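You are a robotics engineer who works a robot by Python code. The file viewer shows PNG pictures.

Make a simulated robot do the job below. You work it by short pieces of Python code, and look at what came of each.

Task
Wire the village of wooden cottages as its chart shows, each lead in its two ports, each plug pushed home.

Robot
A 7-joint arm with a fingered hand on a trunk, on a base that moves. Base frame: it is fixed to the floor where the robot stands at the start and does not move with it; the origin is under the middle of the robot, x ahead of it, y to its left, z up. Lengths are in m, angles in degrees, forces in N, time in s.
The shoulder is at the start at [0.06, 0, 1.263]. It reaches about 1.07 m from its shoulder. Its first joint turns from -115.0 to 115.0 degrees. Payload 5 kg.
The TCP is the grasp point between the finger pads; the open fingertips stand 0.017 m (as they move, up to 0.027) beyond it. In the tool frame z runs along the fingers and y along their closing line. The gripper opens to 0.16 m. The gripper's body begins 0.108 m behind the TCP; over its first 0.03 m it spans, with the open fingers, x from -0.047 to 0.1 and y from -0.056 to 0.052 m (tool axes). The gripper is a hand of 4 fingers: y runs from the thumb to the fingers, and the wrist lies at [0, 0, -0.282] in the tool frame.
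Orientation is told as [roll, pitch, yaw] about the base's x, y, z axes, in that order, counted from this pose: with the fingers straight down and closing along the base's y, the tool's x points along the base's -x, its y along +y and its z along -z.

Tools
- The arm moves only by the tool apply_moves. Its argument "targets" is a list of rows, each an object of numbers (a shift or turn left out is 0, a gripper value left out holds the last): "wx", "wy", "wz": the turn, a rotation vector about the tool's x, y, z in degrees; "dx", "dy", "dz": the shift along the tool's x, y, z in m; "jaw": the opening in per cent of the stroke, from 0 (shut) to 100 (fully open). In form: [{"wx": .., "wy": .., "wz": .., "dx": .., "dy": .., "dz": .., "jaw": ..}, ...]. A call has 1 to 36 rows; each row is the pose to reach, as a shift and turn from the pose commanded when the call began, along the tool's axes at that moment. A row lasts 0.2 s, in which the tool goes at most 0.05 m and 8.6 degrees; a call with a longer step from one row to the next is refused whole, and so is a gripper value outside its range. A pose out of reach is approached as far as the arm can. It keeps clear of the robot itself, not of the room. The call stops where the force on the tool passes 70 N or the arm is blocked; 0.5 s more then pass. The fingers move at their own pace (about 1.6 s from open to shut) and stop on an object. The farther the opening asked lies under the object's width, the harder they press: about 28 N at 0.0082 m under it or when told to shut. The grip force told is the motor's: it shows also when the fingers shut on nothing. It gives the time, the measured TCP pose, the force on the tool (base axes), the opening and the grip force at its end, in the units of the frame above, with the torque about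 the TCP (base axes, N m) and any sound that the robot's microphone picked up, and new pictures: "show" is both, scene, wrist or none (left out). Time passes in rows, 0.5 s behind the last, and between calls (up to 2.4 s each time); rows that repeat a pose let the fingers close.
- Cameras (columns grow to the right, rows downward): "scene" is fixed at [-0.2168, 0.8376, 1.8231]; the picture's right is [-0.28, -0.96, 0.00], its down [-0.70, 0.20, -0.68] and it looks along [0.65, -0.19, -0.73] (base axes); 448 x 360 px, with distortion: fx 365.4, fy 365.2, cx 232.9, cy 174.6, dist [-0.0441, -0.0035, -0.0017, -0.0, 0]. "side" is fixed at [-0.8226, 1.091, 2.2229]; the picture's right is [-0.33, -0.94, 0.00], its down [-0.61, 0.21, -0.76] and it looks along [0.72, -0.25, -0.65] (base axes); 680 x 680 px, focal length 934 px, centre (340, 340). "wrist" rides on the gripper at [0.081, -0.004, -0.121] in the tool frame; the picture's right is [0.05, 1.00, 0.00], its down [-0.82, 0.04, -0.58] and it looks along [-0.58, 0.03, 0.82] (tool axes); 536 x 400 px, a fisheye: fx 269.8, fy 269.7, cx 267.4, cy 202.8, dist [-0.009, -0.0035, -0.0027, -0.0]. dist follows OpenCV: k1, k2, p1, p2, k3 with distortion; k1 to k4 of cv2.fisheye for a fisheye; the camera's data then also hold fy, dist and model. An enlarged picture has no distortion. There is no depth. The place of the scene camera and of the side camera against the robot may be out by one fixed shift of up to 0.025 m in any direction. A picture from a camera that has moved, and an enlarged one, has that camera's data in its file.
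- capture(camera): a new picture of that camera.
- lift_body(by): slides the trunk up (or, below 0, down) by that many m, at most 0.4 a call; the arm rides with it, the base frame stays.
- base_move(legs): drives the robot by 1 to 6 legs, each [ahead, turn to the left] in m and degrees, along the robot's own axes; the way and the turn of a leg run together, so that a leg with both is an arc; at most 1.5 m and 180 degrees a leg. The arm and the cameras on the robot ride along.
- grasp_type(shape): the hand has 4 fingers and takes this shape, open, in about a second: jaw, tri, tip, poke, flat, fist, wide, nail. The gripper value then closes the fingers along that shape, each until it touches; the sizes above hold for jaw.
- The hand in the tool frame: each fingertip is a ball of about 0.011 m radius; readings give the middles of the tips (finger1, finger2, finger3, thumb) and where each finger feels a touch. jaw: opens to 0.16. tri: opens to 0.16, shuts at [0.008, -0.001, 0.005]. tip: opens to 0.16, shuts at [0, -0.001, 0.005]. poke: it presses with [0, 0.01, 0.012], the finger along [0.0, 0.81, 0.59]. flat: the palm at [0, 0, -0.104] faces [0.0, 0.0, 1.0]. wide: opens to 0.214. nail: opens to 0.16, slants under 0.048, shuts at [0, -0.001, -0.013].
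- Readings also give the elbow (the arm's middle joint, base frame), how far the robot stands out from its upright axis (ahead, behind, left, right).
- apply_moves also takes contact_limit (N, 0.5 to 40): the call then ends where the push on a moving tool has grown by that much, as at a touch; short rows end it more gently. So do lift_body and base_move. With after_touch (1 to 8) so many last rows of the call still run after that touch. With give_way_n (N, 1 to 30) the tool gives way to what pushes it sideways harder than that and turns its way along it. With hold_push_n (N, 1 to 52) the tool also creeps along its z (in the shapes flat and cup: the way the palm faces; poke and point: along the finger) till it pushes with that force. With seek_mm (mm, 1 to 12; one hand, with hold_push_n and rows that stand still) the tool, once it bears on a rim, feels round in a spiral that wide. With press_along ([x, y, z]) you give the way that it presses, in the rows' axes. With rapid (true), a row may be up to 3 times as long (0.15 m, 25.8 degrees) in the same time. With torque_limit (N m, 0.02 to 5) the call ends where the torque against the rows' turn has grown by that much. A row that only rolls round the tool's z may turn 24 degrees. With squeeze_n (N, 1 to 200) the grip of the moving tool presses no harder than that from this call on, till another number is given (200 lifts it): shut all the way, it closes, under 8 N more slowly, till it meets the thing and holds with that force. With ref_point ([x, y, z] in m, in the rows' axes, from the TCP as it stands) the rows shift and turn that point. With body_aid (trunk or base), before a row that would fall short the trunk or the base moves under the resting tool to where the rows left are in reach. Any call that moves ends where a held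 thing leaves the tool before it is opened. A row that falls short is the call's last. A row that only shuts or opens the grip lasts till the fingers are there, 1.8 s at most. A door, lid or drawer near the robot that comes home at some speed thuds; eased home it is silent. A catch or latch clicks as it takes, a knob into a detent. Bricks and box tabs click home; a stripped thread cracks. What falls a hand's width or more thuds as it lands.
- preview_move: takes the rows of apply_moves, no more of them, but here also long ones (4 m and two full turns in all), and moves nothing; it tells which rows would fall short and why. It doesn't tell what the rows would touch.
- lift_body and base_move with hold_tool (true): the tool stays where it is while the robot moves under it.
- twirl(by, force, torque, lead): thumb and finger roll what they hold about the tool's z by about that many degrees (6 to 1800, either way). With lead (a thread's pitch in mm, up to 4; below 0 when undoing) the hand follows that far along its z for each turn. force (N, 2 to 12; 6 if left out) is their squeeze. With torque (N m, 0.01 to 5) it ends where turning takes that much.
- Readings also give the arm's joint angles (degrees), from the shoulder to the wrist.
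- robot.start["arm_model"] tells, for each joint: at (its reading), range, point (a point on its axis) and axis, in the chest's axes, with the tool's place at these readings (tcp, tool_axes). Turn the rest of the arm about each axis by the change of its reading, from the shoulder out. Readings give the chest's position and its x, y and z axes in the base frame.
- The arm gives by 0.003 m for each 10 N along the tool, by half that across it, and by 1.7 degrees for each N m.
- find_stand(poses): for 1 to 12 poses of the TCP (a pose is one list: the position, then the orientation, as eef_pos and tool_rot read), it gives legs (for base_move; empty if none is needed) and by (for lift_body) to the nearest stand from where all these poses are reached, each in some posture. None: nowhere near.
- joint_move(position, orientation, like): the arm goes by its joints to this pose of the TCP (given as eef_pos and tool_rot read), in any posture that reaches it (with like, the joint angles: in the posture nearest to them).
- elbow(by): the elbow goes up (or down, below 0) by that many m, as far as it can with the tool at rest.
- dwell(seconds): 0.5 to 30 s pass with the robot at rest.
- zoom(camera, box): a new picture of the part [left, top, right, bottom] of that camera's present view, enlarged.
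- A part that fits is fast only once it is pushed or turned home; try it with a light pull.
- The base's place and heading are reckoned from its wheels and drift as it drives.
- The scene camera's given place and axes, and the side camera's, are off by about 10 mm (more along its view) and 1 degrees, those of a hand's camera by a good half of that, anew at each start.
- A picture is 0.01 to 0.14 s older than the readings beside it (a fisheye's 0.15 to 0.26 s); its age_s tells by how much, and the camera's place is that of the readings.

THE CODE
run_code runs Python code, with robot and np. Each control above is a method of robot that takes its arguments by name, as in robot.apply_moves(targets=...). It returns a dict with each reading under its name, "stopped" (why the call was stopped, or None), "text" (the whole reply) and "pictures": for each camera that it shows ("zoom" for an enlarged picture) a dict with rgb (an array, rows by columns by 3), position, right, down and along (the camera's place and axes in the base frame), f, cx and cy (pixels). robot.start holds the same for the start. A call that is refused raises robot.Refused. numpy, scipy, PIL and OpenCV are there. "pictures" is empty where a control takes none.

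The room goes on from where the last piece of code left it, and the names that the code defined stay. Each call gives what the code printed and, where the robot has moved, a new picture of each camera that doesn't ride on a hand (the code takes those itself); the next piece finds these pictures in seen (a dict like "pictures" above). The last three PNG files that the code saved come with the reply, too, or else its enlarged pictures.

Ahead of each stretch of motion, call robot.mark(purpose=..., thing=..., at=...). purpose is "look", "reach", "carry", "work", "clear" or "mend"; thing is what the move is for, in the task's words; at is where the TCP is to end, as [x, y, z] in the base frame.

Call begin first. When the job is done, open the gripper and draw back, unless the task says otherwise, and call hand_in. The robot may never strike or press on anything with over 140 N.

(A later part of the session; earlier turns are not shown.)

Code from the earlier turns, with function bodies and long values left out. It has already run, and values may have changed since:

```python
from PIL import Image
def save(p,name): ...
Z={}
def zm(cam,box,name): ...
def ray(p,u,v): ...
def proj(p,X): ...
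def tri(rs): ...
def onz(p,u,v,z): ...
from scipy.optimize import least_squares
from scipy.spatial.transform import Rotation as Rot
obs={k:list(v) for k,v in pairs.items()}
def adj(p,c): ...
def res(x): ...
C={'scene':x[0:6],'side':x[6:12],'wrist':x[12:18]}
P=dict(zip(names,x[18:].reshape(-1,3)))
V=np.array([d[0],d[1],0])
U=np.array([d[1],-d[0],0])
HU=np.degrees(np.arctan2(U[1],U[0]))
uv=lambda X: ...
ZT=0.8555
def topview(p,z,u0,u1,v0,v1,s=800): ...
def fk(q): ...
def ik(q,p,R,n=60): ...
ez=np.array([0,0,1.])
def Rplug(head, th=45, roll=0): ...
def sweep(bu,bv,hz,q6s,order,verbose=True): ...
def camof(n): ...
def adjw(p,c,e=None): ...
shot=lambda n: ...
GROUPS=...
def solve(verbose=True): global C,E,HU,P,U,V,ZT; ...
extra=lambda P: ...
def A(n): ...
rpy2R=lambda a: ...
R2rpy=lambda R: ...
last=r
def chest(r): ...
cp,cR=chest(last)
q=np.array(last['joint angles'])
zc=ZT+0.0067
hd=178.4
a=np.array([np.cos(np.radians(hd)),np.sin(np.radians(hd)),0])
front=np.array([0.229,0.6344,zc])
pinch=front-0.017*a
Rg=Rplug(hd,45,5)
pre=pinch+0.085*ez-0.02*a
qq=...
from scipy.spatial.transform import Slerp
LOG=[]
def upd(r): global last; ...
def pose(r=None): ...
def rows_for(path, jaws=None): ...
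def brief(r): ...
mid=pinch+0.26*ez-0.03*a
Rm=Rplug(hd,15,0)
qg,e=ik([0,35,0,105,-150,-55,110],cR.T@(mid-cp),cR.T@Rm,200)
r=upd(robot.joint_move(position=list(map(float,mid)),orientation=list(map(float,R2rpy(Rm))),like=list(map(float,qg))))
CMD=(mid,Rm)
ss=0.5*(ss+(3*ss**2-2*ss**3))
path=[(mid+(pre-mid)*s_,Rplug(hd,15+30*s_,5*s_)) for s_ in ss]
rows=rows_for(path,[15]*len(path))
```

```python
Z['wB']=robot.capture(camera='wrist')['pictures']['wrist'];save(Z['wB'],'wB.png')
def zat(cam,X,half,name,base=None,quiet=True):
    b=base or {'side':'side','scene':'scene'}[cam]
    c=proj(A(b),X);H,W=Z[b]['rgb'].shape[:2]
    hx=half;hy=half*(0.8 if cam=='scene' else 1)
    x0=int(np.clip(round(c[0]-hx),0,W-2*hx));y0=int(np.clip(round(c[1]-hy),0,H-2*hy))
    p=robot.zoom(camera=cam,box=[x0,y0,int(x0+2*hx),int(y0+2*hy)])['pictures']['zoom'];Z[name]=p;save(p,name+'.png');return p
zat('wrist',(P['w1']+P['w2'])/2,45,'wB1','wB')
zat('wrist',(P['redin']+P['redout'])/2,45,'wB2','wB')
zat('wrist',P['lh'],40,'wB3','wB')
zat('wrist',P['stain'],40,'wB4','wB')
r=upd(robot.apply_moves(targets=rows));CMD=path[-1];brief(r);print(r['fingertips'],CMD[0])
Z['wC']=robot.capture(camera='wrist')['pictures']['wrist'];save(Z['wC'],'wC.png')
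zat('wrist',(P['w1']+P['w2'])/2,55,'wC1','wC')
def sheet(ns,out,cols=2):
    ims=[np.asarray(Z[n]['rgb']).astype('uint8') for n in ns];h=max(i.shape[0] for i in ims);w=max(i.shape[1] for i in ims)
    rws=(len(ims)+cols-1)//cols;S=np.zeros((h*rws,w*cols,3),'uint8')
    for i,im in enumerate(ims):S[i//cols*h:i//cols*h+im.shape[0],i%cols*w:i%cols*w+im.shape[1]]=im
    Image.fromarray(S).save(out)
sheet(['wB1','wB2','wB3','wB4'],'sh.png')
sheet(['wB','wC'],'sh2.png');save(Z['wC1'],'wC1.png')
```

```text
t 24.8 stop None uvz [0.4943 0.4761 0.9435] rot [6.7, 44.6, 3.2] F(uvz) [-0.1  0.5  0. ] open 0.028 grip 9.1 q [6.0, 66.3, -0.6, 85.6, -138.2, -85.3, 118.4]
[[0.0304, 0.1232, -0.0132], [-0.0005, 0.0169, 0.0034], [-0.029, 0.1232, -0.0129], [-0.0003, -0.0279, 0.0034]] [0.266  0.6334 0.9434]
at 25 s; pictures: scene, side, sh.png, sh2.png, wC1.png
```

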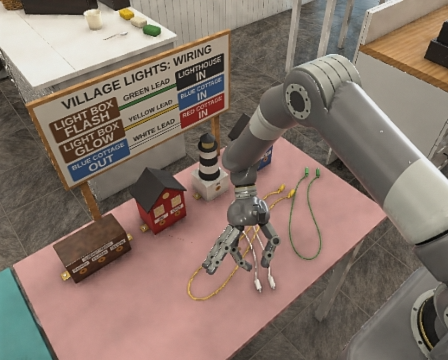

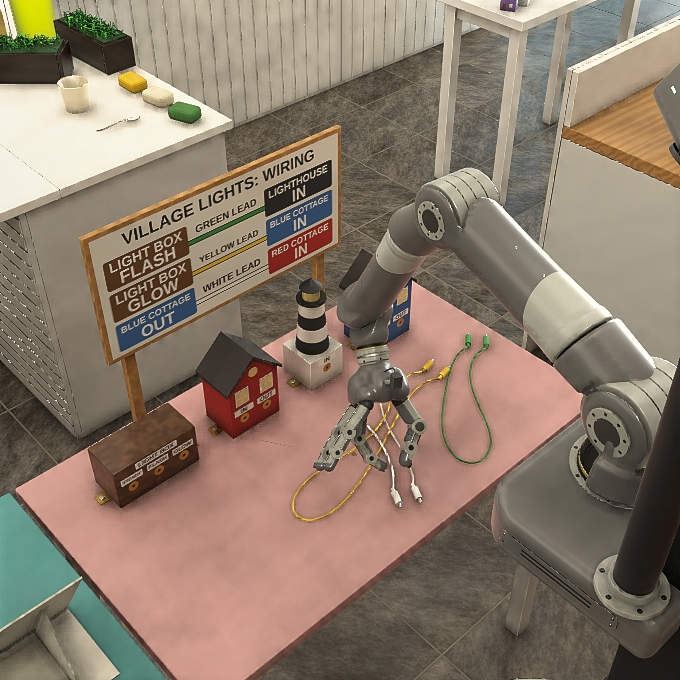

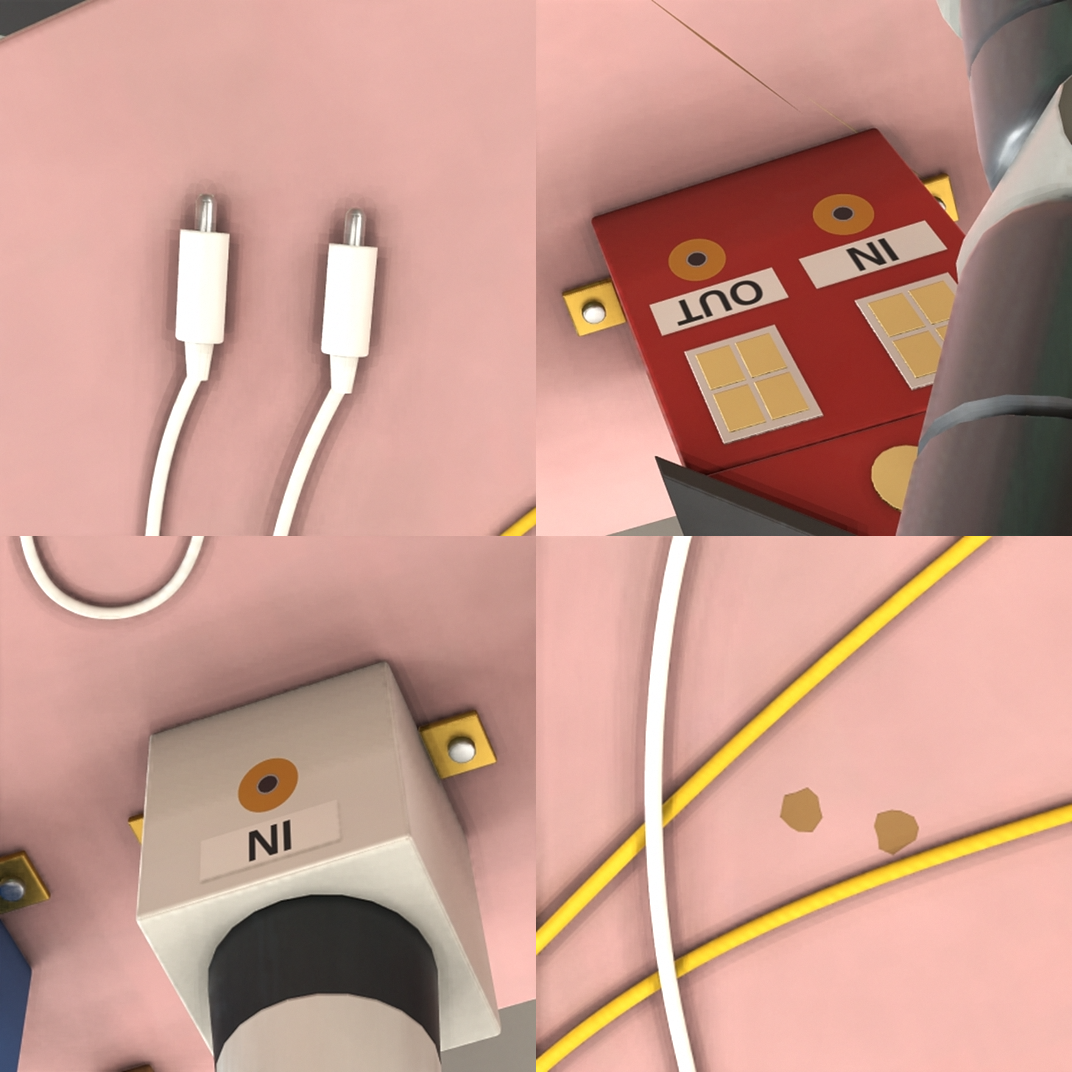

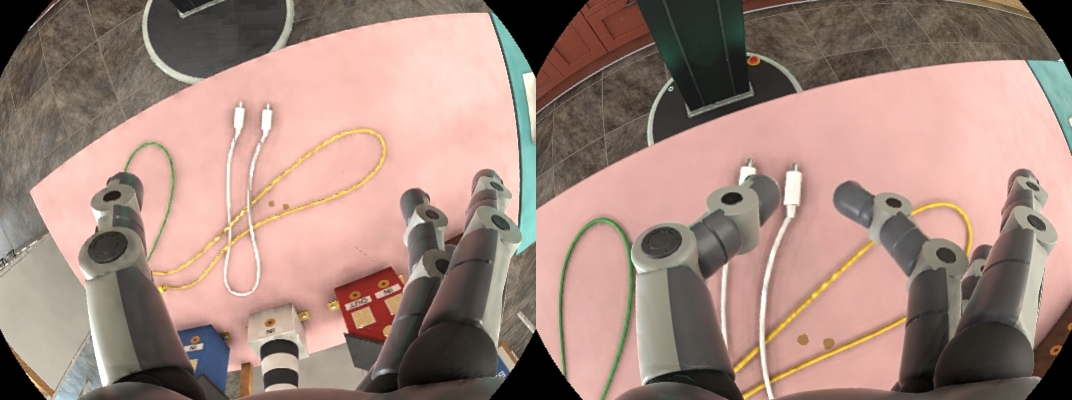

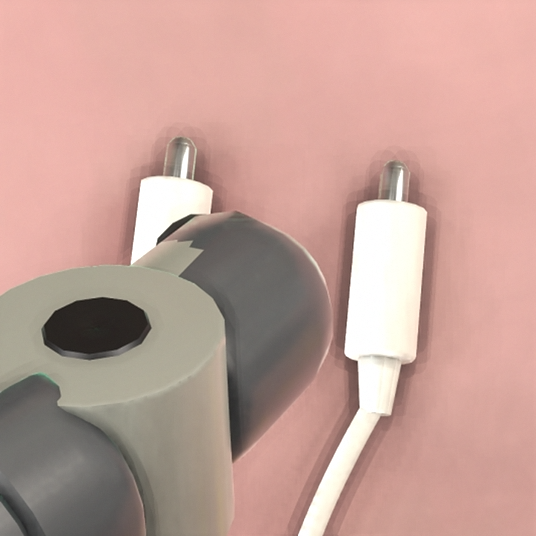

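```python
c=robot.capture(camera='wrist');print(c.keys(),c['text'])
Z['wD']=c['pictures']['wrist']
zat('wrist',pose()[0],75,'wD1','wD')
zat('wrist',P['stain'],40,'wC2','wC')
zat('side',pose()[0],60,'hand')
sheet(['wD1','wC2'],'sh.png')
```

```text
dict_keys(['stopped', 'text', 'taken', 'pictures']) taken
at 25 s; pictures: wC2.png, hand.png, sh.png
```

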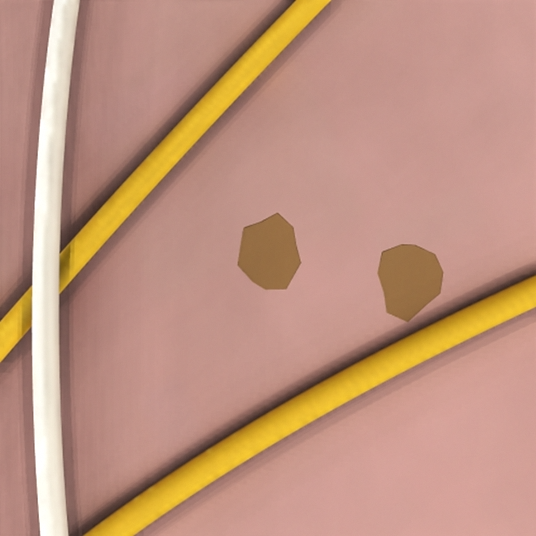

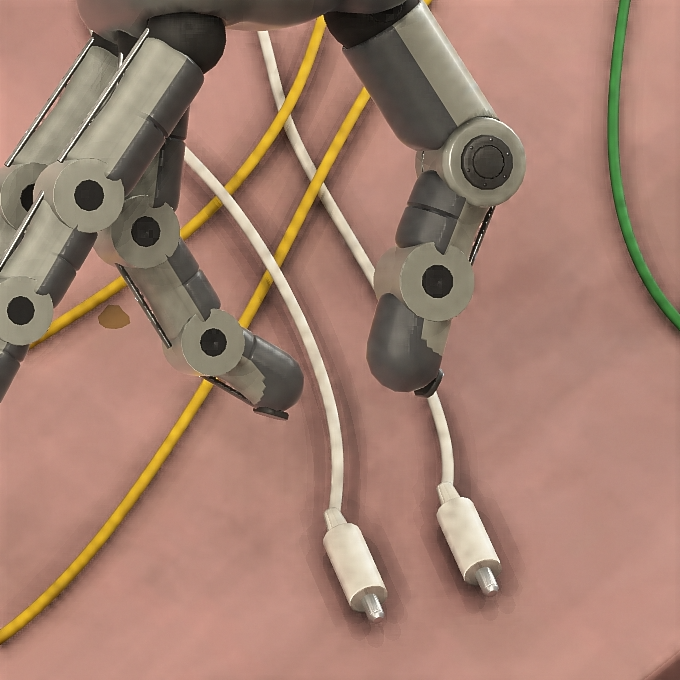

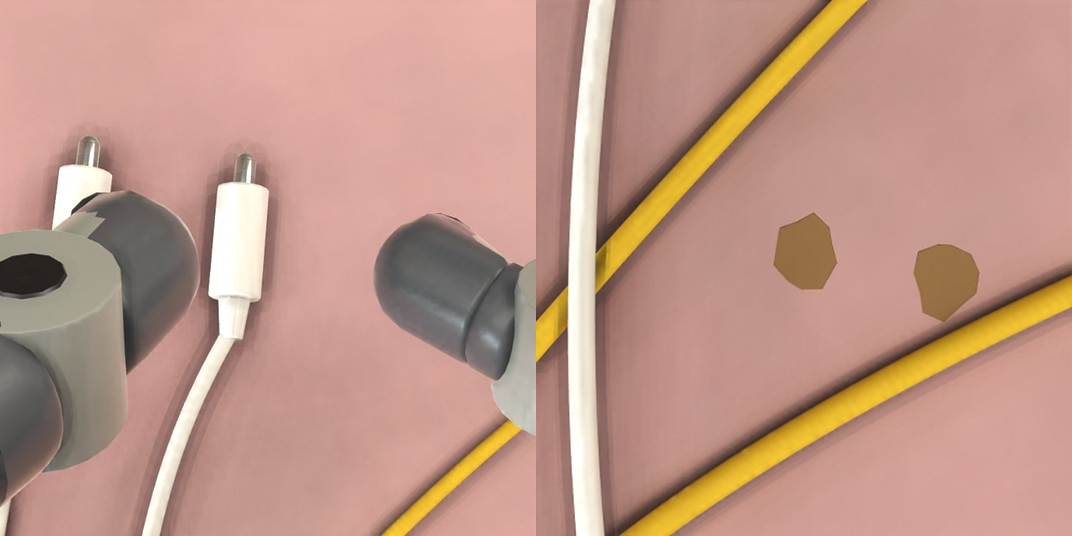

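```python
obs['w1']+=[('wB1',350,300),('wC1',386,282)];obs['w2']+=[('wB1',202.5,286.5)]
obs['stain']+=[('wB4',265,274),('wC2',269,251.5)]
obs['stain2']=[('leads',210,379),('wB4',360,295),('wC2',410.5,280)];GROUPS[2].append('stain2')
obs['redin']+=[('wB2',307,213.5)];obs['redout']=[o for o in obs['redout'] if o[0]!='s_houses']+[('wB2',160.7,259.5)];obs['redbr']+=[('wB2',57,216)]
obs['lh']+=[('wB3',267.7,248)];obs['lhtr']+=[('wB3',137,381)];obs['lhtl']+=[('wB3',410,298)];obs['lhbl']+=[('wB3',386,125)];obs['screwlh']+=[('wB3',461,213)]
solve()
p_,R_=pose()
for t in last['fingertips']:
    X=p_+R_@t;print(t,proj(A('wD1'),X),proj(Z['wD1'],X),proj(A('hand'),X),Z['wD1']['f']*0.011/np.linalg.norm(X-Z['wD1']['position']))
```

```text
cost 13.58115553818714 HU 23.168733849137936 ZT 0.8559414099626446
scene [ 0.0208  0.0057 -0.0127] [-0.4657 -0.8672 -0.9601]
side [ 0.0219  0.0115 -0.0001] [ 0.259  -0.1926 -0.1089]
wrist [-0.0008  0.0002  0.0001] [ 0.2429 -0.1015 -0.4542]
w0 [ 0.0137 -0.0037  0.0001] [ 0.0203  0.0033 -1.2978]
wA [ 0.     -0.0001  0.    ] [ 0.0044 -0.0072 -0.0298]
wB [-0.      0.     -0.0001] [-0.0322  0.0089  0.0432]
wC [-0.      0.0001 -0.    ] [0.0122 0.0043 0.002 ]
steady [0.8048 0.8447 0.8948] [3.8 4.9 3.3] [(0.0, 0.0), (-0.1, -0.1)]
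flash [0.8048 0.7878 0.8947] [3.7 4.7 3.3] [(0.1, 0.1), (0.2, 0.0), (0.1, 0.2)]
glow [0.8048 0.7311 0.8949] [3.7 4.5 3.2] [(-0.1, 0.1), (0.1, 0.2), (-0.1, 0.1)]
redin [0.8046 0.5835 0.8953] [3.9 4.2 3.1] [(-0.2, -0.2), (0.1, -0.0), (-0.1, -0.1), (0.0, -0.2)]
redout [0.8048 0.5267 0.8952] [4.1 4.1 3.1] [(-0.1, -0.3), (0.1, 0.1), (-0.1, -0.4)]
lh [0.8044 0.3629 0.8958] [4.9 4.1 3.1] [(0.3, 0.1), (-0.0, -0.1), (-0.1, -0.2), (0.0, 0.1), (0.1, 0.1)]
bluein [0.8047 0.1994 0.8953] [5.8 4.6 3.1] [(-0.0, -0.1), (0.2, 0.6), (0.0, 0.2)]
blueout [0.8051 0.1421 0.8953] [6.4 4.8 3.2] [(0.1, -0.1), (-0.4, 0.2)]
screwbox [0.8514 0.8912 0.8588] [4.5 5.4 4. ] [(-0.2, 0.1), (0.5, -0.1)]
g1 [0.686  0.0451 0.8625] [6.4 5.  3. ] [(-0.3, 1.0), (0.9, -0.6), (-0.8, 0.9)]
g2 [0.6558 0.0187 0.8626] [6.4 5.1 3.1] [(-0.7, 1.0), (0.7, 0.1), (-1.0, 1.4), (-0.8, 0.1)]
y1 [0.6871 0.1741 0.8623] [5.4 4.3 3.1] [(0.5, -1.6), (0.1, -0.3), (0.1, -0.2), (2.5, -0.9)]
y2 [0.6491 0.1641 0.8622] [5.3 4.3 3.1] [(0.6, -1.7), (0.6, -1.3), (0.6, 0.1), (2.2, -1.1)]
w1 [0.4736 0.4864 0.8627] [2.5 2.9 3. ] [(-0.2, 1.4), (-0.4, 1.6), (-0.7, 0.3), (-0.3, -0.3), (0.2, 0.3)]
w2 [0.4561 0.4507 0.8625] [2.6 3.  3.1] [(-0.5, 0.3), (-0.3, 0.6), (-0.5, -0.4), (0.2, 0.3)]
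screwblue [0.8521 0.242  0.8588] [6.6 4.9 4. ] [(0.2, 0.1), (-0.7, -0.3)]
screwlh [0.851  0.4202 0.8588] [5.3 4.4 3.9] [(1.1, 1.5), (-0.9, 0.8), (-0.1, 0.7), (0.1, 0.5)]
screwred [0.8518 0.6278 0.8588] [4.8 4.6 4. ] [(0.3, -0.1), (-1.1, 0.3)]
corner [ 0.3842 -0.0299  0.8559] [6.1 6.  3.2] [(-0.2, -3.5), (0.3, 0.6), (0.2, -0.3)]
bwin [0.8037 0.1706 1.0171] [6.  4.7 2.6] [(0.2, 0.6), (-0.3, -0.8), (0.0, 0.4)]
rwin [0.8034 0.555  1.0023] [4.1 4.2 2.9] [(0.2, 0.1), (-0.6, 0.0), (-0.0, 0.1)]
stain [0.5993 0.4452 0.8557] [3.2 3.2 3.1] [(0.5, -1.0), (-0.0, -0.5), (0.3, -0.8), (0.0, -0.0), (0.1, 0.1)]
bluebl [0.8058 0.2306 0.8561] [5.8 4.6 3.2] [(-0.2, 0.1), (-0.4, 0.7), (-0.6, -0.2)]
lhtr [0.8052 0.3185 0.9307] [5.2 4.2 3. ] [(-0.2, -0.1), (0.1, -3.0), (0.1, 0.4), (-0.2, -0.9), (0.4, -0.0)]
lhtl [0.8043 0.4083 0.9315] [5.  4.1 3.5] [(0.1, 0.8), (-0.4, -0.1), (0.4, 0.4)]
lhbl [0.8056 0.4079 0.8561] [4.8 4.2 3.2] [(-0.8, 0.1), (-0.6, 0.4), (-0.1, -0.9)]
boxbr [0.8065 0.6985 0.8559] [3.8 4.5 3.2] [(-0.2, 0.0), (0.2, -1.6), (0.3, -0.5)]
redbr [0.8054 0.4953 0.856 ] [4.4 4.1 3.2] [(-0.3, 0.5), (0.9, -0.6), (-1.3, 1.7)]
stain2 [0.6128 0.4647 0.8559] [3.2 3.2 3.2] [(-1.0, -0.7), (-0.2, 0.2), (-0.1, -0.3)]
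[0.0304, 0.1232, -0.0132] [1209.7607  175.4862] [1199.9858  166.0865] [ -6.7746 378.8332] 57.476014152009654
[-0.0005, 0.0169, 0.0034] [375.631  261.7253] [369.1562 258.4058] [289.8776 370.2754] 66.56324813247099
[-0.029, 0.1232, -0.0129] [983.3226 484.2826] [977.0065 475.6218] [-54.7071 376.2356] 50.108866856783706
[-0.0003, -0.0279, 0.0034] [101.6429 247.0656] [ 95.0053 245.9004] [418.9819 346.1668] 66.30897123113196
at 25 s; pictures: none, as the robot has not moved
```

```python
def hv(h):return np.array([np.cos(np.radians(h)),np.sin(np.radians(h)),0])
def line(p1,R1,n,ease=True):
    p0,R0_=CMD;ss=np.linspace(0,1,n+1)[1:]
    if ease:ss=0.5*(ss+(3*ss**2-2*ss**3))
    sl=Slerp([0,1],Rot.from_matrix(np.array([R0_,R1])))
    return [(p0+(p1-p0)*s_,sl(s_).as_matrix()) for s_ in ss]
def go(path,jaw=None,**kw):
    global CMD
    jaws=jaw if isinstance(jaw,list) else [jaw]*len(path)
    r=upd(robot.apply_moves(targets=rows_for(path,jaws),**kw))
    CMD=path[-1] if not r['stopped'] else pose(r)
    brief(r);print('  cmd',uv(path[-1][0]),'tips',r['fingertips'])
    ex={k:v for k,v in r.items() if k not in robot.start and k!='pictures'}
    if ex:print('  ',ex)
    return r
def wshot(n):
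    Z[n]=robot.capture(camera='wrist')['pictures']['wrist'];Z[n]['tcp']=pose();save(Z[n],n+'.png')
zc=ZT+0.0067
f_=onz(A('wC1'),392,204.5,zc);b_=onz(A('wC1'),380.5,359.5,zc);print(f_,b_,np.linalg.norm(f_-b_),np.degrees(np.arctan2(*(f_-b_)[[1,0]])))
hd=178.4;a=hv(hd);pinch=P['w1']-0.003*a;pinch[2]=ZT+0.0127
Rg=Rplug(hd,45,5);gp=pinch-Rg@np.array([0,0.001,0.0035])
r=go(line(gp+0.016*ez,Rg,5),jaw=11)
wshot('wE');zat('wrist',pinch,75,'wE1','wE');zat('side',pinch,45,'hand')
```

```text
[0.2292 0.6342 0.8626] [0.2584 0.6328 0.8626] 0.029288969294820996 177.17733760906586
t 26.3 stop None uvz [0.4791 0.4825 0.8868] rot [6.7, 44.7, 3.2] F(uvz) [-0.   0.4  0. ] open 0.0177 grip 0.1 q [4.8, 72.4, -1.7, 84.1, -138.2, -80.2, 114.4]
  cmd [0.478 0.483 0.887] tips [[0.0304, 0.1254, -0.0148], [0.0003, 0.019, 0.0061], [-0.0303, 0.1253, -0.0148], [-0.0002, -0.0223, 0.0046]]
   {"joints allow a turn about the tool's z of": [70.0, -300.0]}
at 26 s; pictures: scene, side, wE.png, wE1.png, hand.png
```

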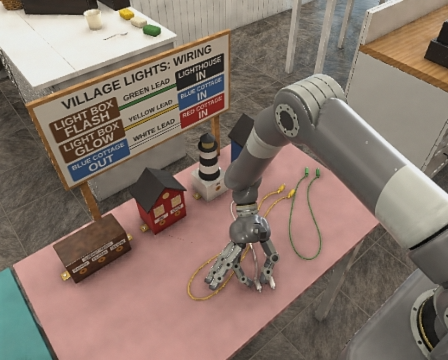

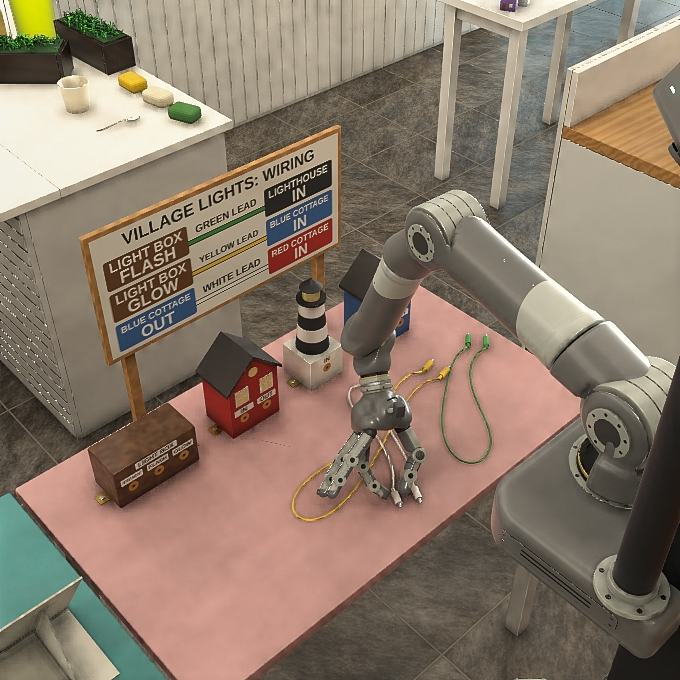

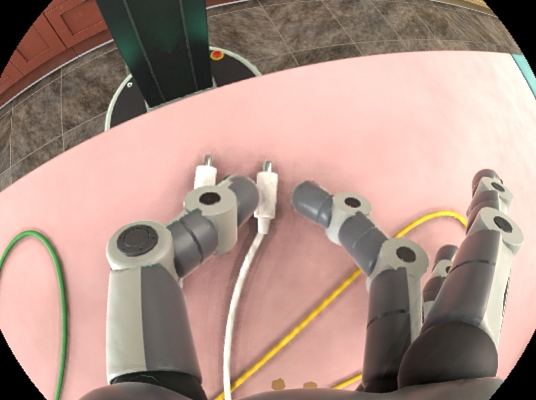

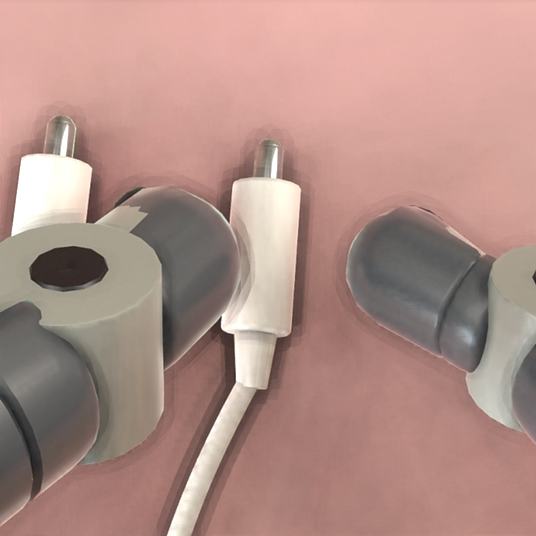

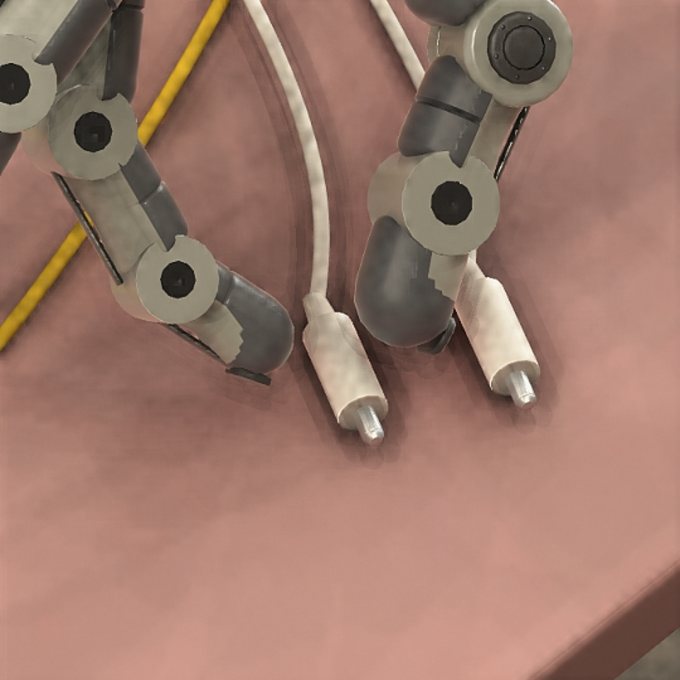

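```python
obs['w1']+=[('wE1',261,257.5)]
p_,R_=pose();gapT=np.array([0,-0.00065,0.0053])
print('gap predicted',proj(A('wE1'),p_+R_@gapT),'seen',(293.5,265))
for t in last['fingertips']:print(proj(A('wE1'),p_+R_@t),proj(A('hand'),p_+R_@t))
print('plug',proj(A('wE1'),P['w1']),proj(A('hand'),P['w1']))
HE=[('wE1',p_+R_@gapT,(293.5,265))]
def solve2(verbose=False):
    global extra
    solve(verbose)
import inspect
```

```text
gap predicted [269.4836 251.6469] seen (293.5, 265)
[1239.3237  188.3083] [-121.8464  320.1255]
[387.8643 253.3147] [271.7917 319.8365]
[999.673  502.0847] [-186.3665  309.032 ]
[137.1784 248.5084] [426.3163 283.066 ]
plug [264.8057 258.855 ] [340.8339 365.7451]
at 26 s; pictures: none, as the robot has not moved
```

```python
PORTS=('steady','flash','glow','redin','redout','lh','bluein','blueout')
def solve(show=PORTS):
    global C,P,E,U,V,HU,ZT
    names=list(obs);shots=sorted({shot(a) for k in obs for a,_,_ in obs[k] if camof(a)=='wrist'});ns=len(shots)
    X0=np.array([P[k] if k in P else tri([ray(A(a),u,w) for a,u,w in obs[k]])[0] for k in names])
    def unpack(x):
        return {'scene':x[0:6],'side':x[6:12],'wrist':x[12:18]},dict(zip(shots,x[18:18+6*ns].reshape(-1,6))),dict(zip(names,x[18+6*ns:].reshape(-1,3)))
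    used={a for k in obs for a,_,_ in obs[k]}
    def res(x):
        C,E,P=unpack(x);r=[]
        cam={a:(adjw(Z[a],C['wrist'],E[shot(a)]) if camof(a)=='wrist' else adj(Z[a],C[camof(a)])) for a in used}
        for k in names:
            for a,u,w in obs[k]:
                r+=list((proj(cam[a],P[k])-[u,w])/(1.0 if k in PORTS else 2.0))
        for a,X,px in HE:
            r+=list((proj(adjw(Z[a],C['wrist']),X)-px)/[3,6])
        for c,(sp,sr) in {'scene':(.02,1.2),'side':(.02,1.2),'wrist':(.004,.5)}.items():
            r+=list(C[c][:3]/sp)+list(C[c][3:]/np.radians(sr))
        for s_ in shots:
            sg=np.r_[.02,.02,.0005,np.radians([.1,.1,2])] if s_=='w0' else np.r_[.0005,.0005,.0005,np.radians([.1,.1,.1])]
            r+=list(E[s_]/sg)
        for grp in GROUPS:
            zs=np.array([P[g][2] for g in grp]);r+=list((zs-zs.mean())/0.0007)
        r.append((P['g1'][2]-P['stain'][2]-0.0067)/0.001)
        r+=extra(P)
        return np.array(r)
    x0=np.r_[C['scene'],C['side'],C['wrist'],np.ravel([E.get(s_,np.zeros(6)) for s_ in shots]),X0.ravel()]
    s=least_squares(res,x0,x_scale=0.01,loss='soft_l1',max_nfev=25)
    C,E,P=unpack(s.x)
    pp=np.array([P[k] for k in PORTS])
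    d=np.linalg.svd(pp[:,:2]-pp[:,:2].mean(0))[2][0];d*=np.sign(d[1])
    V=np.array([d[0],d[1],0]);U=np.array([d[1],-d[0],0]);HU=np.degrees(np.arctan2(U[1],U[0]))
    ZT=np.mean([P[g][2] for g in GROUPS[2]])
    print('cost',round(s.cost,1),'HU',round(HU,2),'ZT',round(ZT,4),'wrist',C['wrist'][:3],np.degrees(C['wrist'][3:]))
    sd=np.sqrt(np.diag(np.linalg.inv(s.jac.T@s.jac)))[18+6*ns:].reshape(-1,3)
    for k,e in zip(names,sd):
        if k in show:print(k,uv(P[k]),np.round(e*1000,1),[tuple(np.round(proj(A(a),P[k])-[u,w],1).tolist()) for a,u,w in obs[k]][-3:])
solve(PORTS+('w1','w2'))
print(proj(A('wE1'),HE[0][1]))
print('plug in tool frame',R_.T@(P['w1']-p_),P['w1'])
```

```text
cost 15.3 HU 22.94 ZT 0.8568 wrist [-0.0043 -0.0012 -0.0007] [ 0.3883 -0.2425 -0.2575]
steady [0.7985 0.842  0.8953] [3.1 2.9 3. ] [(0.0, 0.0), (-0.1, -0.1)]
flash [0.7985 0.7853 0.8952] [2.9 2.7 2.9] [(0.1, 0.0), (0.2, 0.0), (0.1, 0.2)]
glow [0.7985 0.7287 0.8954] [2.7 2.5 2.9] [(-0.1, 0.1), (0.2, 0.2), (-0.1, 0.1)]
redin [0.7982 0.5817 0.8959] [2.4 2.2 2.8] [(0.1, -0.0), (0.0, -0.1), (-0.1, -0.1)]
redout [0.7985 0.5251 0.8958] [2.4 2.2 2.9] [(-0.1, -0.3), (0.2, 0.1), (-0.2, -0.3)]
lh [0.798  0.3619 0.8964] [2.6 2.3 2.8] [(-0.1, -0.1), (-0.1, 0.2), (0.2, 0.0)]
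bluein [0.7984 0.1989 0.8959] [3.2 2.8 2.9] [(-0.0, -0.0), (0.2, 0.6), (0.0, 0.2)]
blueout [0.7988 0.1419 0.8959] [3.6 3.1 3. ] [(0.1, -0.1), (-0.4, 0.2)]
w1 [0.4683 0.4849 0.8636] [1.2 0.8 2.6] [(-0.7, -0.0), (0.0, 0.3), (0.6, 0.1)]
w2 [0.4508 0.4494 0.8634] [1.3 0.9 2.8] [(-0.3, 0.8), (-0.2, -0.7), (0.1, 0.7)]
[291.2436 262.4372]
plug in tool frame [-0.0103 -0.0051  0.0221] [0.2422 0.6291 0.8636]
at 26 s; pictures: none, as the robot has not moved
```

```python
def grasp_pose(Pc,hd,th=45,roll=3,back=0.0045,tl=0.0195):
    a=hv(hd);l=np.cross(ez,a);R=Rplug(hd,th,roll)
    thumb=Pc-back*a+tl*l;thumb[2]=ZT+0.013
    return thumb-R@np.array([0,-0.0223,0.0046]),R
hd=178.0
gp,Rg=grasp_pose(P['w1'],hd)
print(gp-CMD[0])
path=line(gp+0.009*ez,Rg,2,False)+[(gp+h*ez,Rg) for h in(0.006,0.003,0.001,-0.001,-0.003)]
r=go(path,contact_limit=3)
print('height over planned',pose()[0][2]-gp[2])
wshot('wF');zat('wrist',P['w1'],75,'wF1','wF');zat('side',P['w1'],45,'hand')
```

```text
[ 0.0006 -0.0007 -0.0128]
t 27.8 stop stopped in row 5: the force on the tool changed by as much as was asked; the commanded pose now lies on the row's line, as far along as the tool got uvz [0.4764 0.4852 0.8798] rot [4.2, 44.8, 0.9] F(uvz) [-0.3 -0.6  0.3] open 0.0176 grip 0.0 q [4.5, 73.7, -1.7, 82.8, -139.0, -79.9, 116.5]
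  cmd [0.4764 0.484  0.8712] tips [[0.0304, 0.1254, -0.0148], [0.0003, 0.019, 0.0061], [-0.0303, 0.1253, -0.0148], [0.0001, -0.021, 0.0035]]
   {'touch': [None, None, None, [-0.0076, -0.0246, 0.0189]], "joints allow a turn about the tool's z of": [60.0, -300.0], 'stopped in row 5': "the force on the tool changed by as much as was asked; the commanded pose now lies on the row's line, as far along as the tool got"}
height over planned 0.005610972951548665
at 28 s; pictures: scene, side, wF.png, wF1.png, hand.png
```

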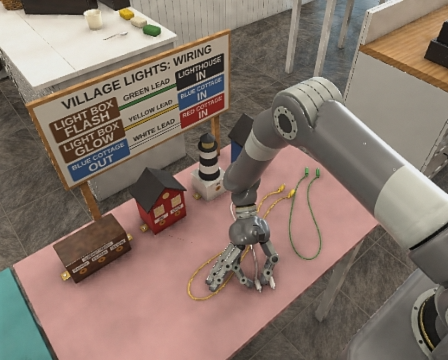

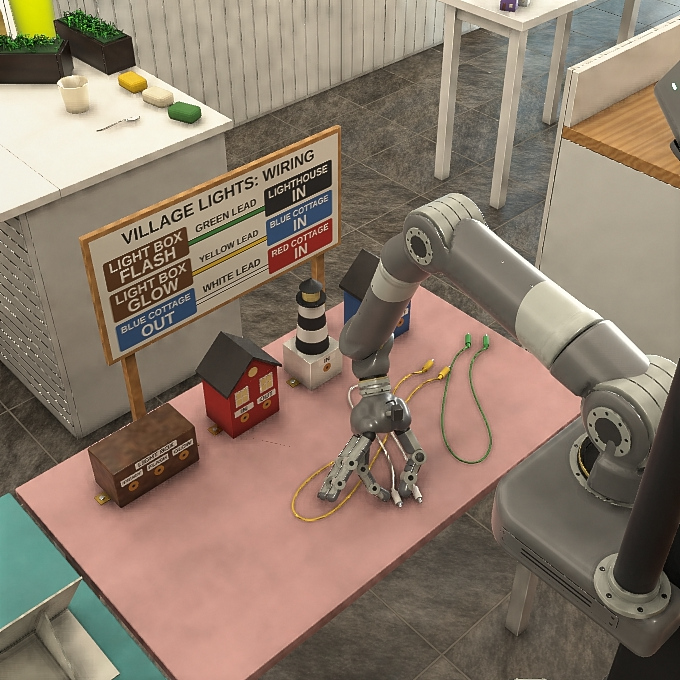

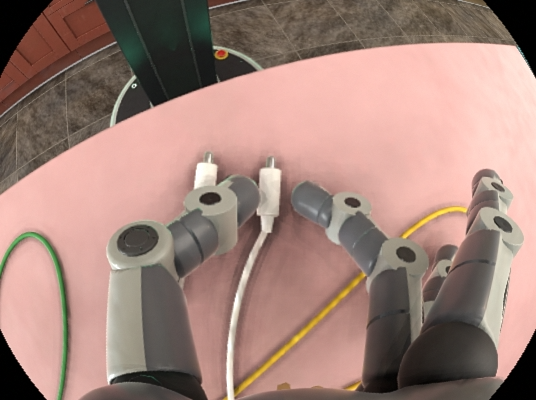

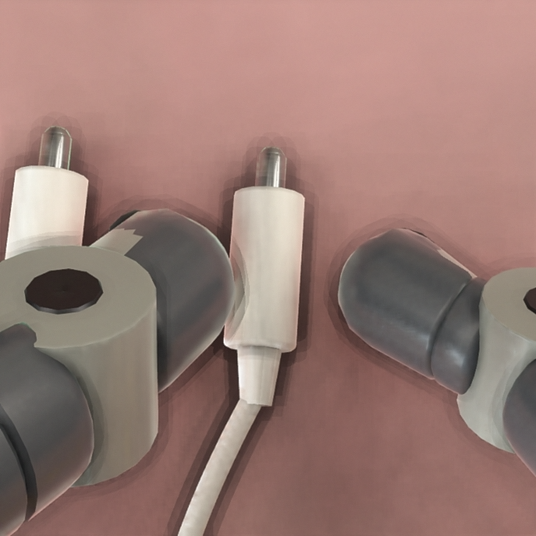

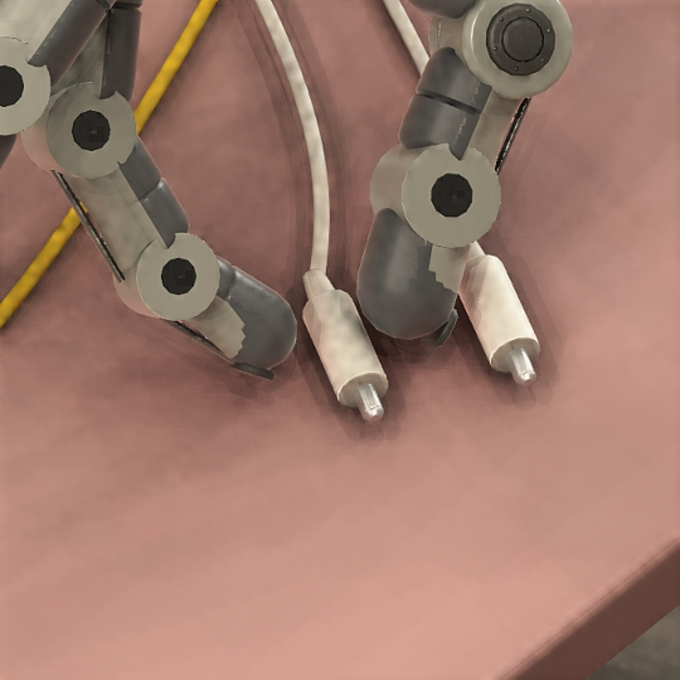

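```python
CMD=(pose()[0],Rg)
Fz=list(map(float,CMD[1].T@(-ez)))
r=go([CMD]*3,jaw=0,squeeze_n=12,hold_push_n=2,press_along=Fz)
print(r['text'])
wshot('wG');zat('wrist',P['w1'],75,'wG1','wG');zat('side',P['w1'],45,'hand')
```

```text
t 29.6 stop None uvz [0.4761 0.4841 0.8825] rot [4.6, 44.8, 1.1] F(uvz) [-0.4 -0.3  5. ] open 0.0007 grip 4.4 q [4.6, 73.5, -1.6, 83.0, -138.9, -79.9, 116.3]
  cmd [0.4764 0.4852 0.8798] tips [[0.0309, 0.1113, -0.0037], [-0.0001, 0.0089, 0.0055], [-0.0298, 0.1106, -0.0059], [0.0001, -0.0136, 0.0041]]
   {'mean force': [-0.96, -0.12, 5.09], 'touch': [None, [-0.0047, 0.0029, 0.0099], [-0.0371, 0.1109, 0.0017], [-0.0052, -0.0046, 0.009]], "joints allow a turn about the tool's z of": [60.0, -300.0]}
time_s: 29.6
eef_pos: [0.2497, 0.6314, 0.8825]
tool_rot: [4.6, 44.8, 1.1]
wrist_force: [-0.3, -0.4, 5.0]
mean force: [-0.96, -0.12, 5.09]
wrist_torque: [0.06, 0.01, 0.0]
opening: 0.0007
finger_force: 4.4
shape: tip
fingertips: [[0.0309, 0.1113, -0.0037], [-0.0001, 0.0089, 0.0055], [-0.0298, 0.1106, -0.0059], [0.0001, -0.0136, 0.0041]]
touch: [-, [-0.0047, 0.0029, 0.0099], [-0.0371, 0.1109, 0.0017], [-0.0052, -0.0046, 0.009]]
joint angles: [4.6, 73.5, -1.6, 83.0, -138.9, -79.9, 116.3]
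elbow: [0.2598, 0.5658, 1.4234]
joints allow a turn about the tool's z of: [60.0, -300.0]
trunk travel left (down, up): [-0.96, 0.03]
robot x, y, heading: [-0.1577, 0.4216, 22.5]
stands out: [0.701, 0.302, 0.345, 0.345]
chest position: [-0.1591, 0.4271, 1.3541]
chest axes: [[0.9253, 0.3792, 0.0001], [-0.3792, 0.9253, 0.0], [-0.0001, 0.0, 1.0]]
at 30 s; pictures: scene, side, wG.png, wG1.png, hand.png
```

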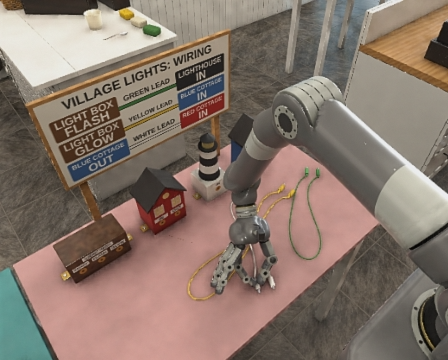

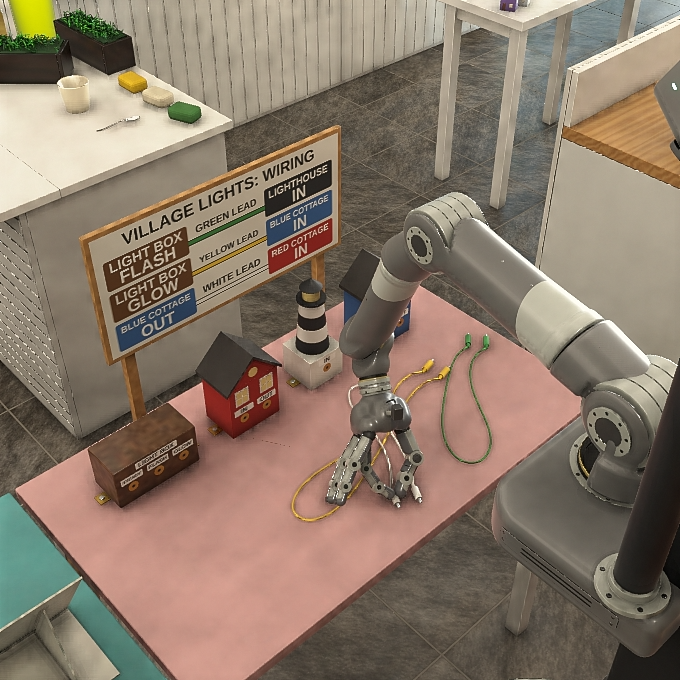

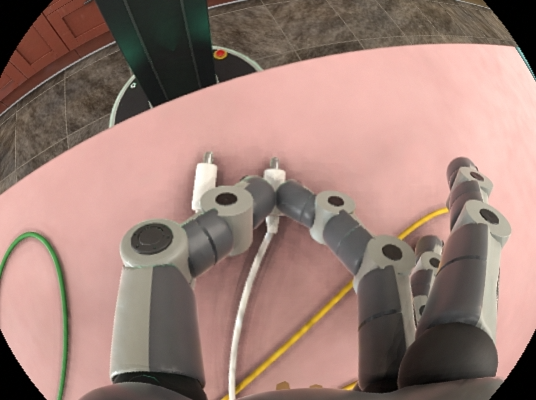

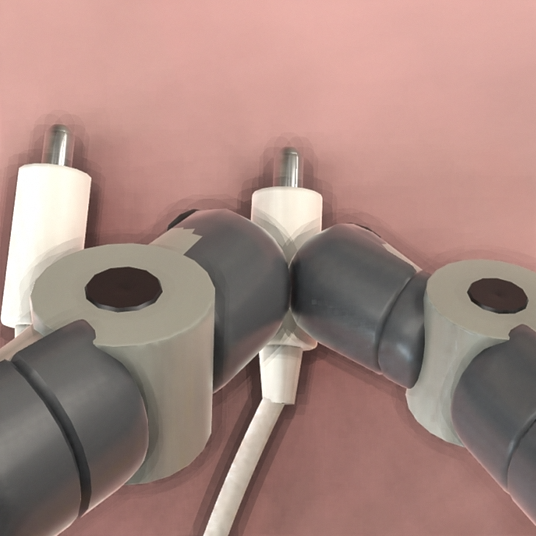

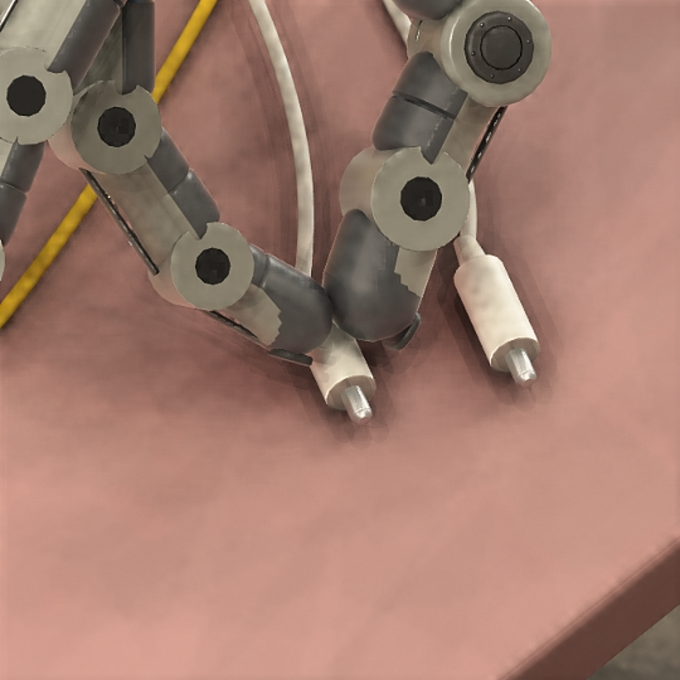

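```python
robot.mark(purpose='mend',thing='left plug of the white lead: pinch again with the nails',at=list(map(float,CMD[0]+0.045*ez)))
CMD=(pose()[0],Rg)
r=go(line(CMD[0]+0.045*ez,Rg,5),jaw=[11,15,25,40,60])
r=upd(robot.grasp_type(shape='nail'));print(r['fingertips'])
r=go([CMD],jaw=14)
wshot('wH');zat('wrist',pose()[0],90,'wH1','wH');zat('side',pose()[0],60,'hand')
```

```text
t 31.0 stop None uvz [0.4766 0.4842 0.9254] rot [4.3, 44.7, 0.9] F(uvz) [ 0.4 -0.2  0.4] open 0.08 grip 0.2 q [3.9, 67.7, -2.5, 87.3, -137.8, -81.9, 117.1]
  cmd [0.4761 0.4841 0.9275] tips [[0.0295, 0.1233, -0.016], [0.0005, 0.0517, 0.0069], [-0.0296, 0.124, -0.0153], [-0.0003, -0.0519, 0.0044]]
   {"joints allow a turn about the tool's z of": [60.0, -300.0]}
[[0.0296, 0.1234, -0.0137], [0.0001, 0.0898, 0.0069], [-0.0296, 0.124, -0.0153], [0.0001, -0.09, 0.0047]]
t 35.1 stop None uvz [0.4766 0.4844 0.9252] rot [4.3, 44.8, 1.0] F(uvz) [-0.7 -0.3  0.3] open 0.0219 grip 0.0 q [3.9, 67.8, -2.5, 87.2, -137.8, -81.9, 117.1]
  cmd [0.4761 0.4841 0.9275] tips [[0.0296, 0.1234, -0.0137], [-0.0001, 0.0189, -0.0127], [-0.0292, 0.1236, -0.0144], [-0.0003, -0.0242, -0.0136]]
   {'mean force': [0.15, 0.09, -0.03], "joints allow a turn about the tool's z of": [60.0, -300.0]}
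at 35 s; pictures: scene, side, wH.png, wH1.png, hand.png
```

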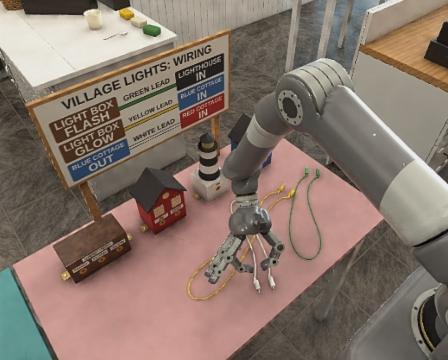

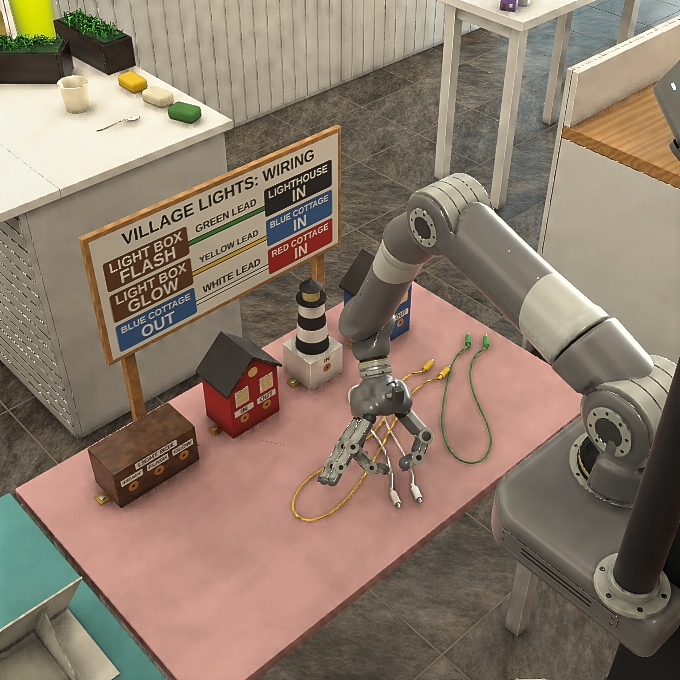

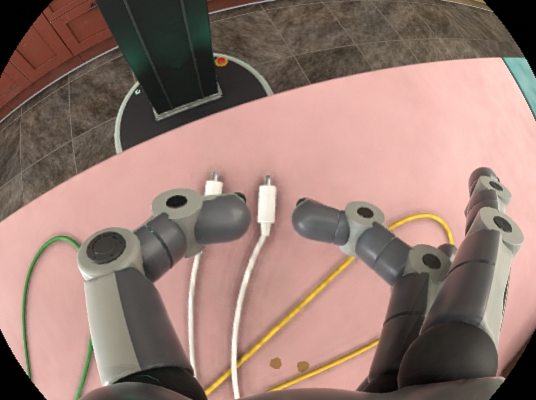

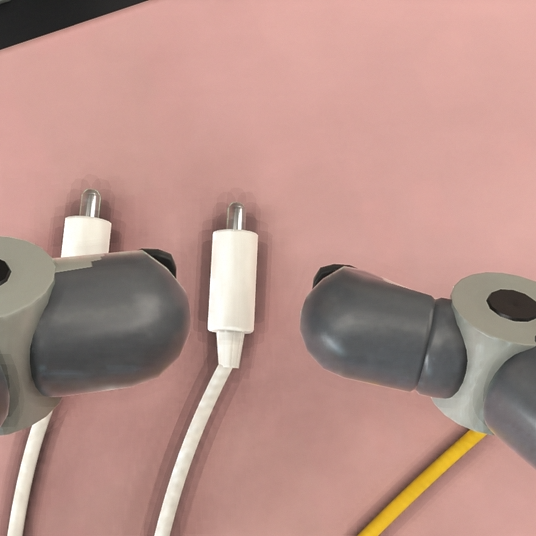

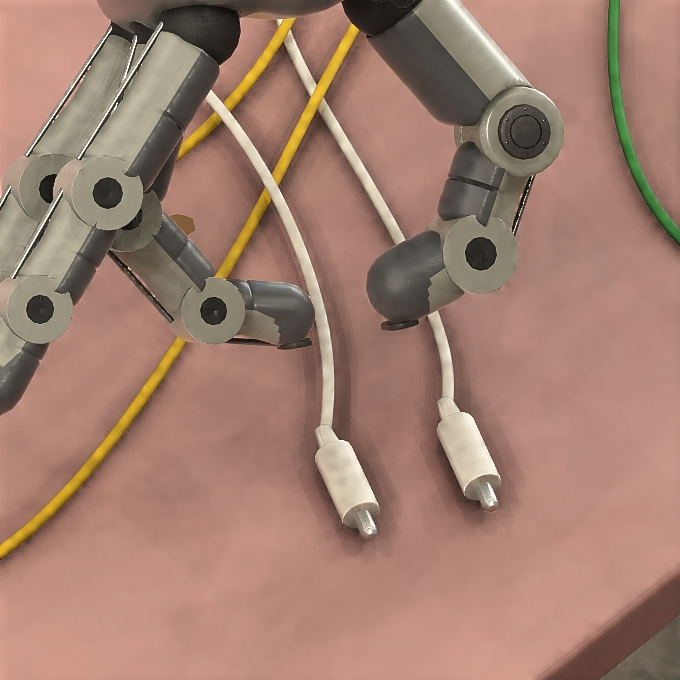

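```python
extra=lambda P:[(P['stain'][2]-0.8593)/0.0006]
solve(('redin','w1','w2'))
zc=ZT+0.0067
def plug_from(n,fl,fr,bl,br,tip=None):
    # body silhouette corners (front-left, front-right, back-left, back-right) on the axis' plane
    Q=[onz(A(n),*q,zc) for q in(fl,fr,bl,br)]
    f=(Q[0]+Q[1])/2;b=(Q[2]+Q[3])/2;d=f-b
    print('front',f,'back',b,'len',np.linalg.norm(d).round(4),'dia',np.linalg.norm(Q[0]-Q[1]).round(4),np.linalg.norm(Q[2]-Q[3]).round(4),'head',np.degrees(np.arctan2(d[1],d[0])).round(2))
    if tip is not None:
        t=onz(A(n),*tip,zc);d2=t-b;print('tip',t,np.linalg.norm(t-f).round(4),np.degrees(np.arctan2(d2[1],d2[0])).round(2))
    return (f+b)/2,np.degrees(np.arctan2(d[1],d[0]))
W1,h1=plug_from('wH1',(212.5,231),(258,233),(208,330),(254,332),(236.5,202))
print(onz(A('wH1'),88,217,zc),onz(A('wH1'),92,188,zc),uv(W1))
```

```text
cost 15.7 HU 22.96 ZT 0.8593 wrist [-0.0044 -0.0015 -0.0015] [ 0.3063 -0.2126 -0.2726]
redin [0.7972 0.5811 0.8983] [2.1 2.  1.2] [(0.1, -0.0), (-0.0, -0.1), (-0.0, -0.0)]
w1 [0.4685 0.4846 0.8658] [1.1 0.7 1.2] [(-0.8, 0.5), (-0.1, -0.2), (0.7, -0.1)]
w2 [0.4511 0.4492 0.8658] [1.2 0.9 1.2] [(-0.3, 0.8), (-0.2, -0.7), (0.1, 0.7)]
front [0.2285 0.6313 0.866 ] back [0.2569 0.6302 0.866 ] len 0.0285 dia 0.0131 0.0129 head 177.86
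tip [0.2196 0.6316 0.866 ] 0.0089 177.9
[0.2252 0.5895 0.866 ] [0.2167 0.5903 0.866 ] [0.4695 0.4861 0.866 ]
at 35 s; pictures: none, as the robot has not moved
```

```python
thumb=np.array([0.246,0.610,ZT+0.0163+0.0025]);pn=thumb-Rg@np.array([0,-0.0428,0.0045])
robot.mark(purpose='work',thing='white lead: move its other plug aside to make room for the thumb',at=list(map(float,pn)))
path=line(pn+0.022*ez,Rg,4)+[(pn+h*ez,Rg) for h in(0.014,0.007,0.003,0)]
r=go(path,jaw=38,contact_limit=3)
if not r['stopped']:
    r=go([CMD]*6,jaw=[46,54,62,70,77,83])
wshot('wI');zat('side',W1,60,'hand')
```

```text
t 37.7 stop None uvz [0.4847 0.5024 0.882 ] rot [4.3, 44.8, 1.0] F(uvz) [-0.6  0.2 -1. ] open 0.0609 grip 0.1 q [2.6, 73.6, -1.6, 81.7, -137.2, -81.1, 118.1]
  cmd [0.4853 0.503  0.8835] tips [[0.0291, 0.1254, -0.015], [0.0005, 0.041, -0.0028], [-0.0305, 0.1252, -0.0144], [0.0002, -0.0432, -0.0053]]
   {"joints allow a turn about the tool's z of": [60.0, -300.0]}
t 46.0 stop None uvz [0.4848 0.5025 0.8822] rot [4.3, 44.8, 1.0] F(uvz) [0.8 0.6 0.6] open 0.132 grip 0.2 q [2.6, 73.6, -1.7, 81.8, -137.2, -81.0, 118.1]
  cmd [0.4853 0.503  0.8835] tips [[0.0291, 0.1254, -0.015], [-0.0003, 0.0771, 0.0067], [-0.0305, 0.1252, -0.0144], [0.0001, -0.0794, 0.0043]]
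   {'mean force': [0.02, 0.04, 0.02], "joints allow a turn about the tool's z of": [60.0, -300.0]}
at 46 s; pictures: scene, side, wI.png, hand.png
```

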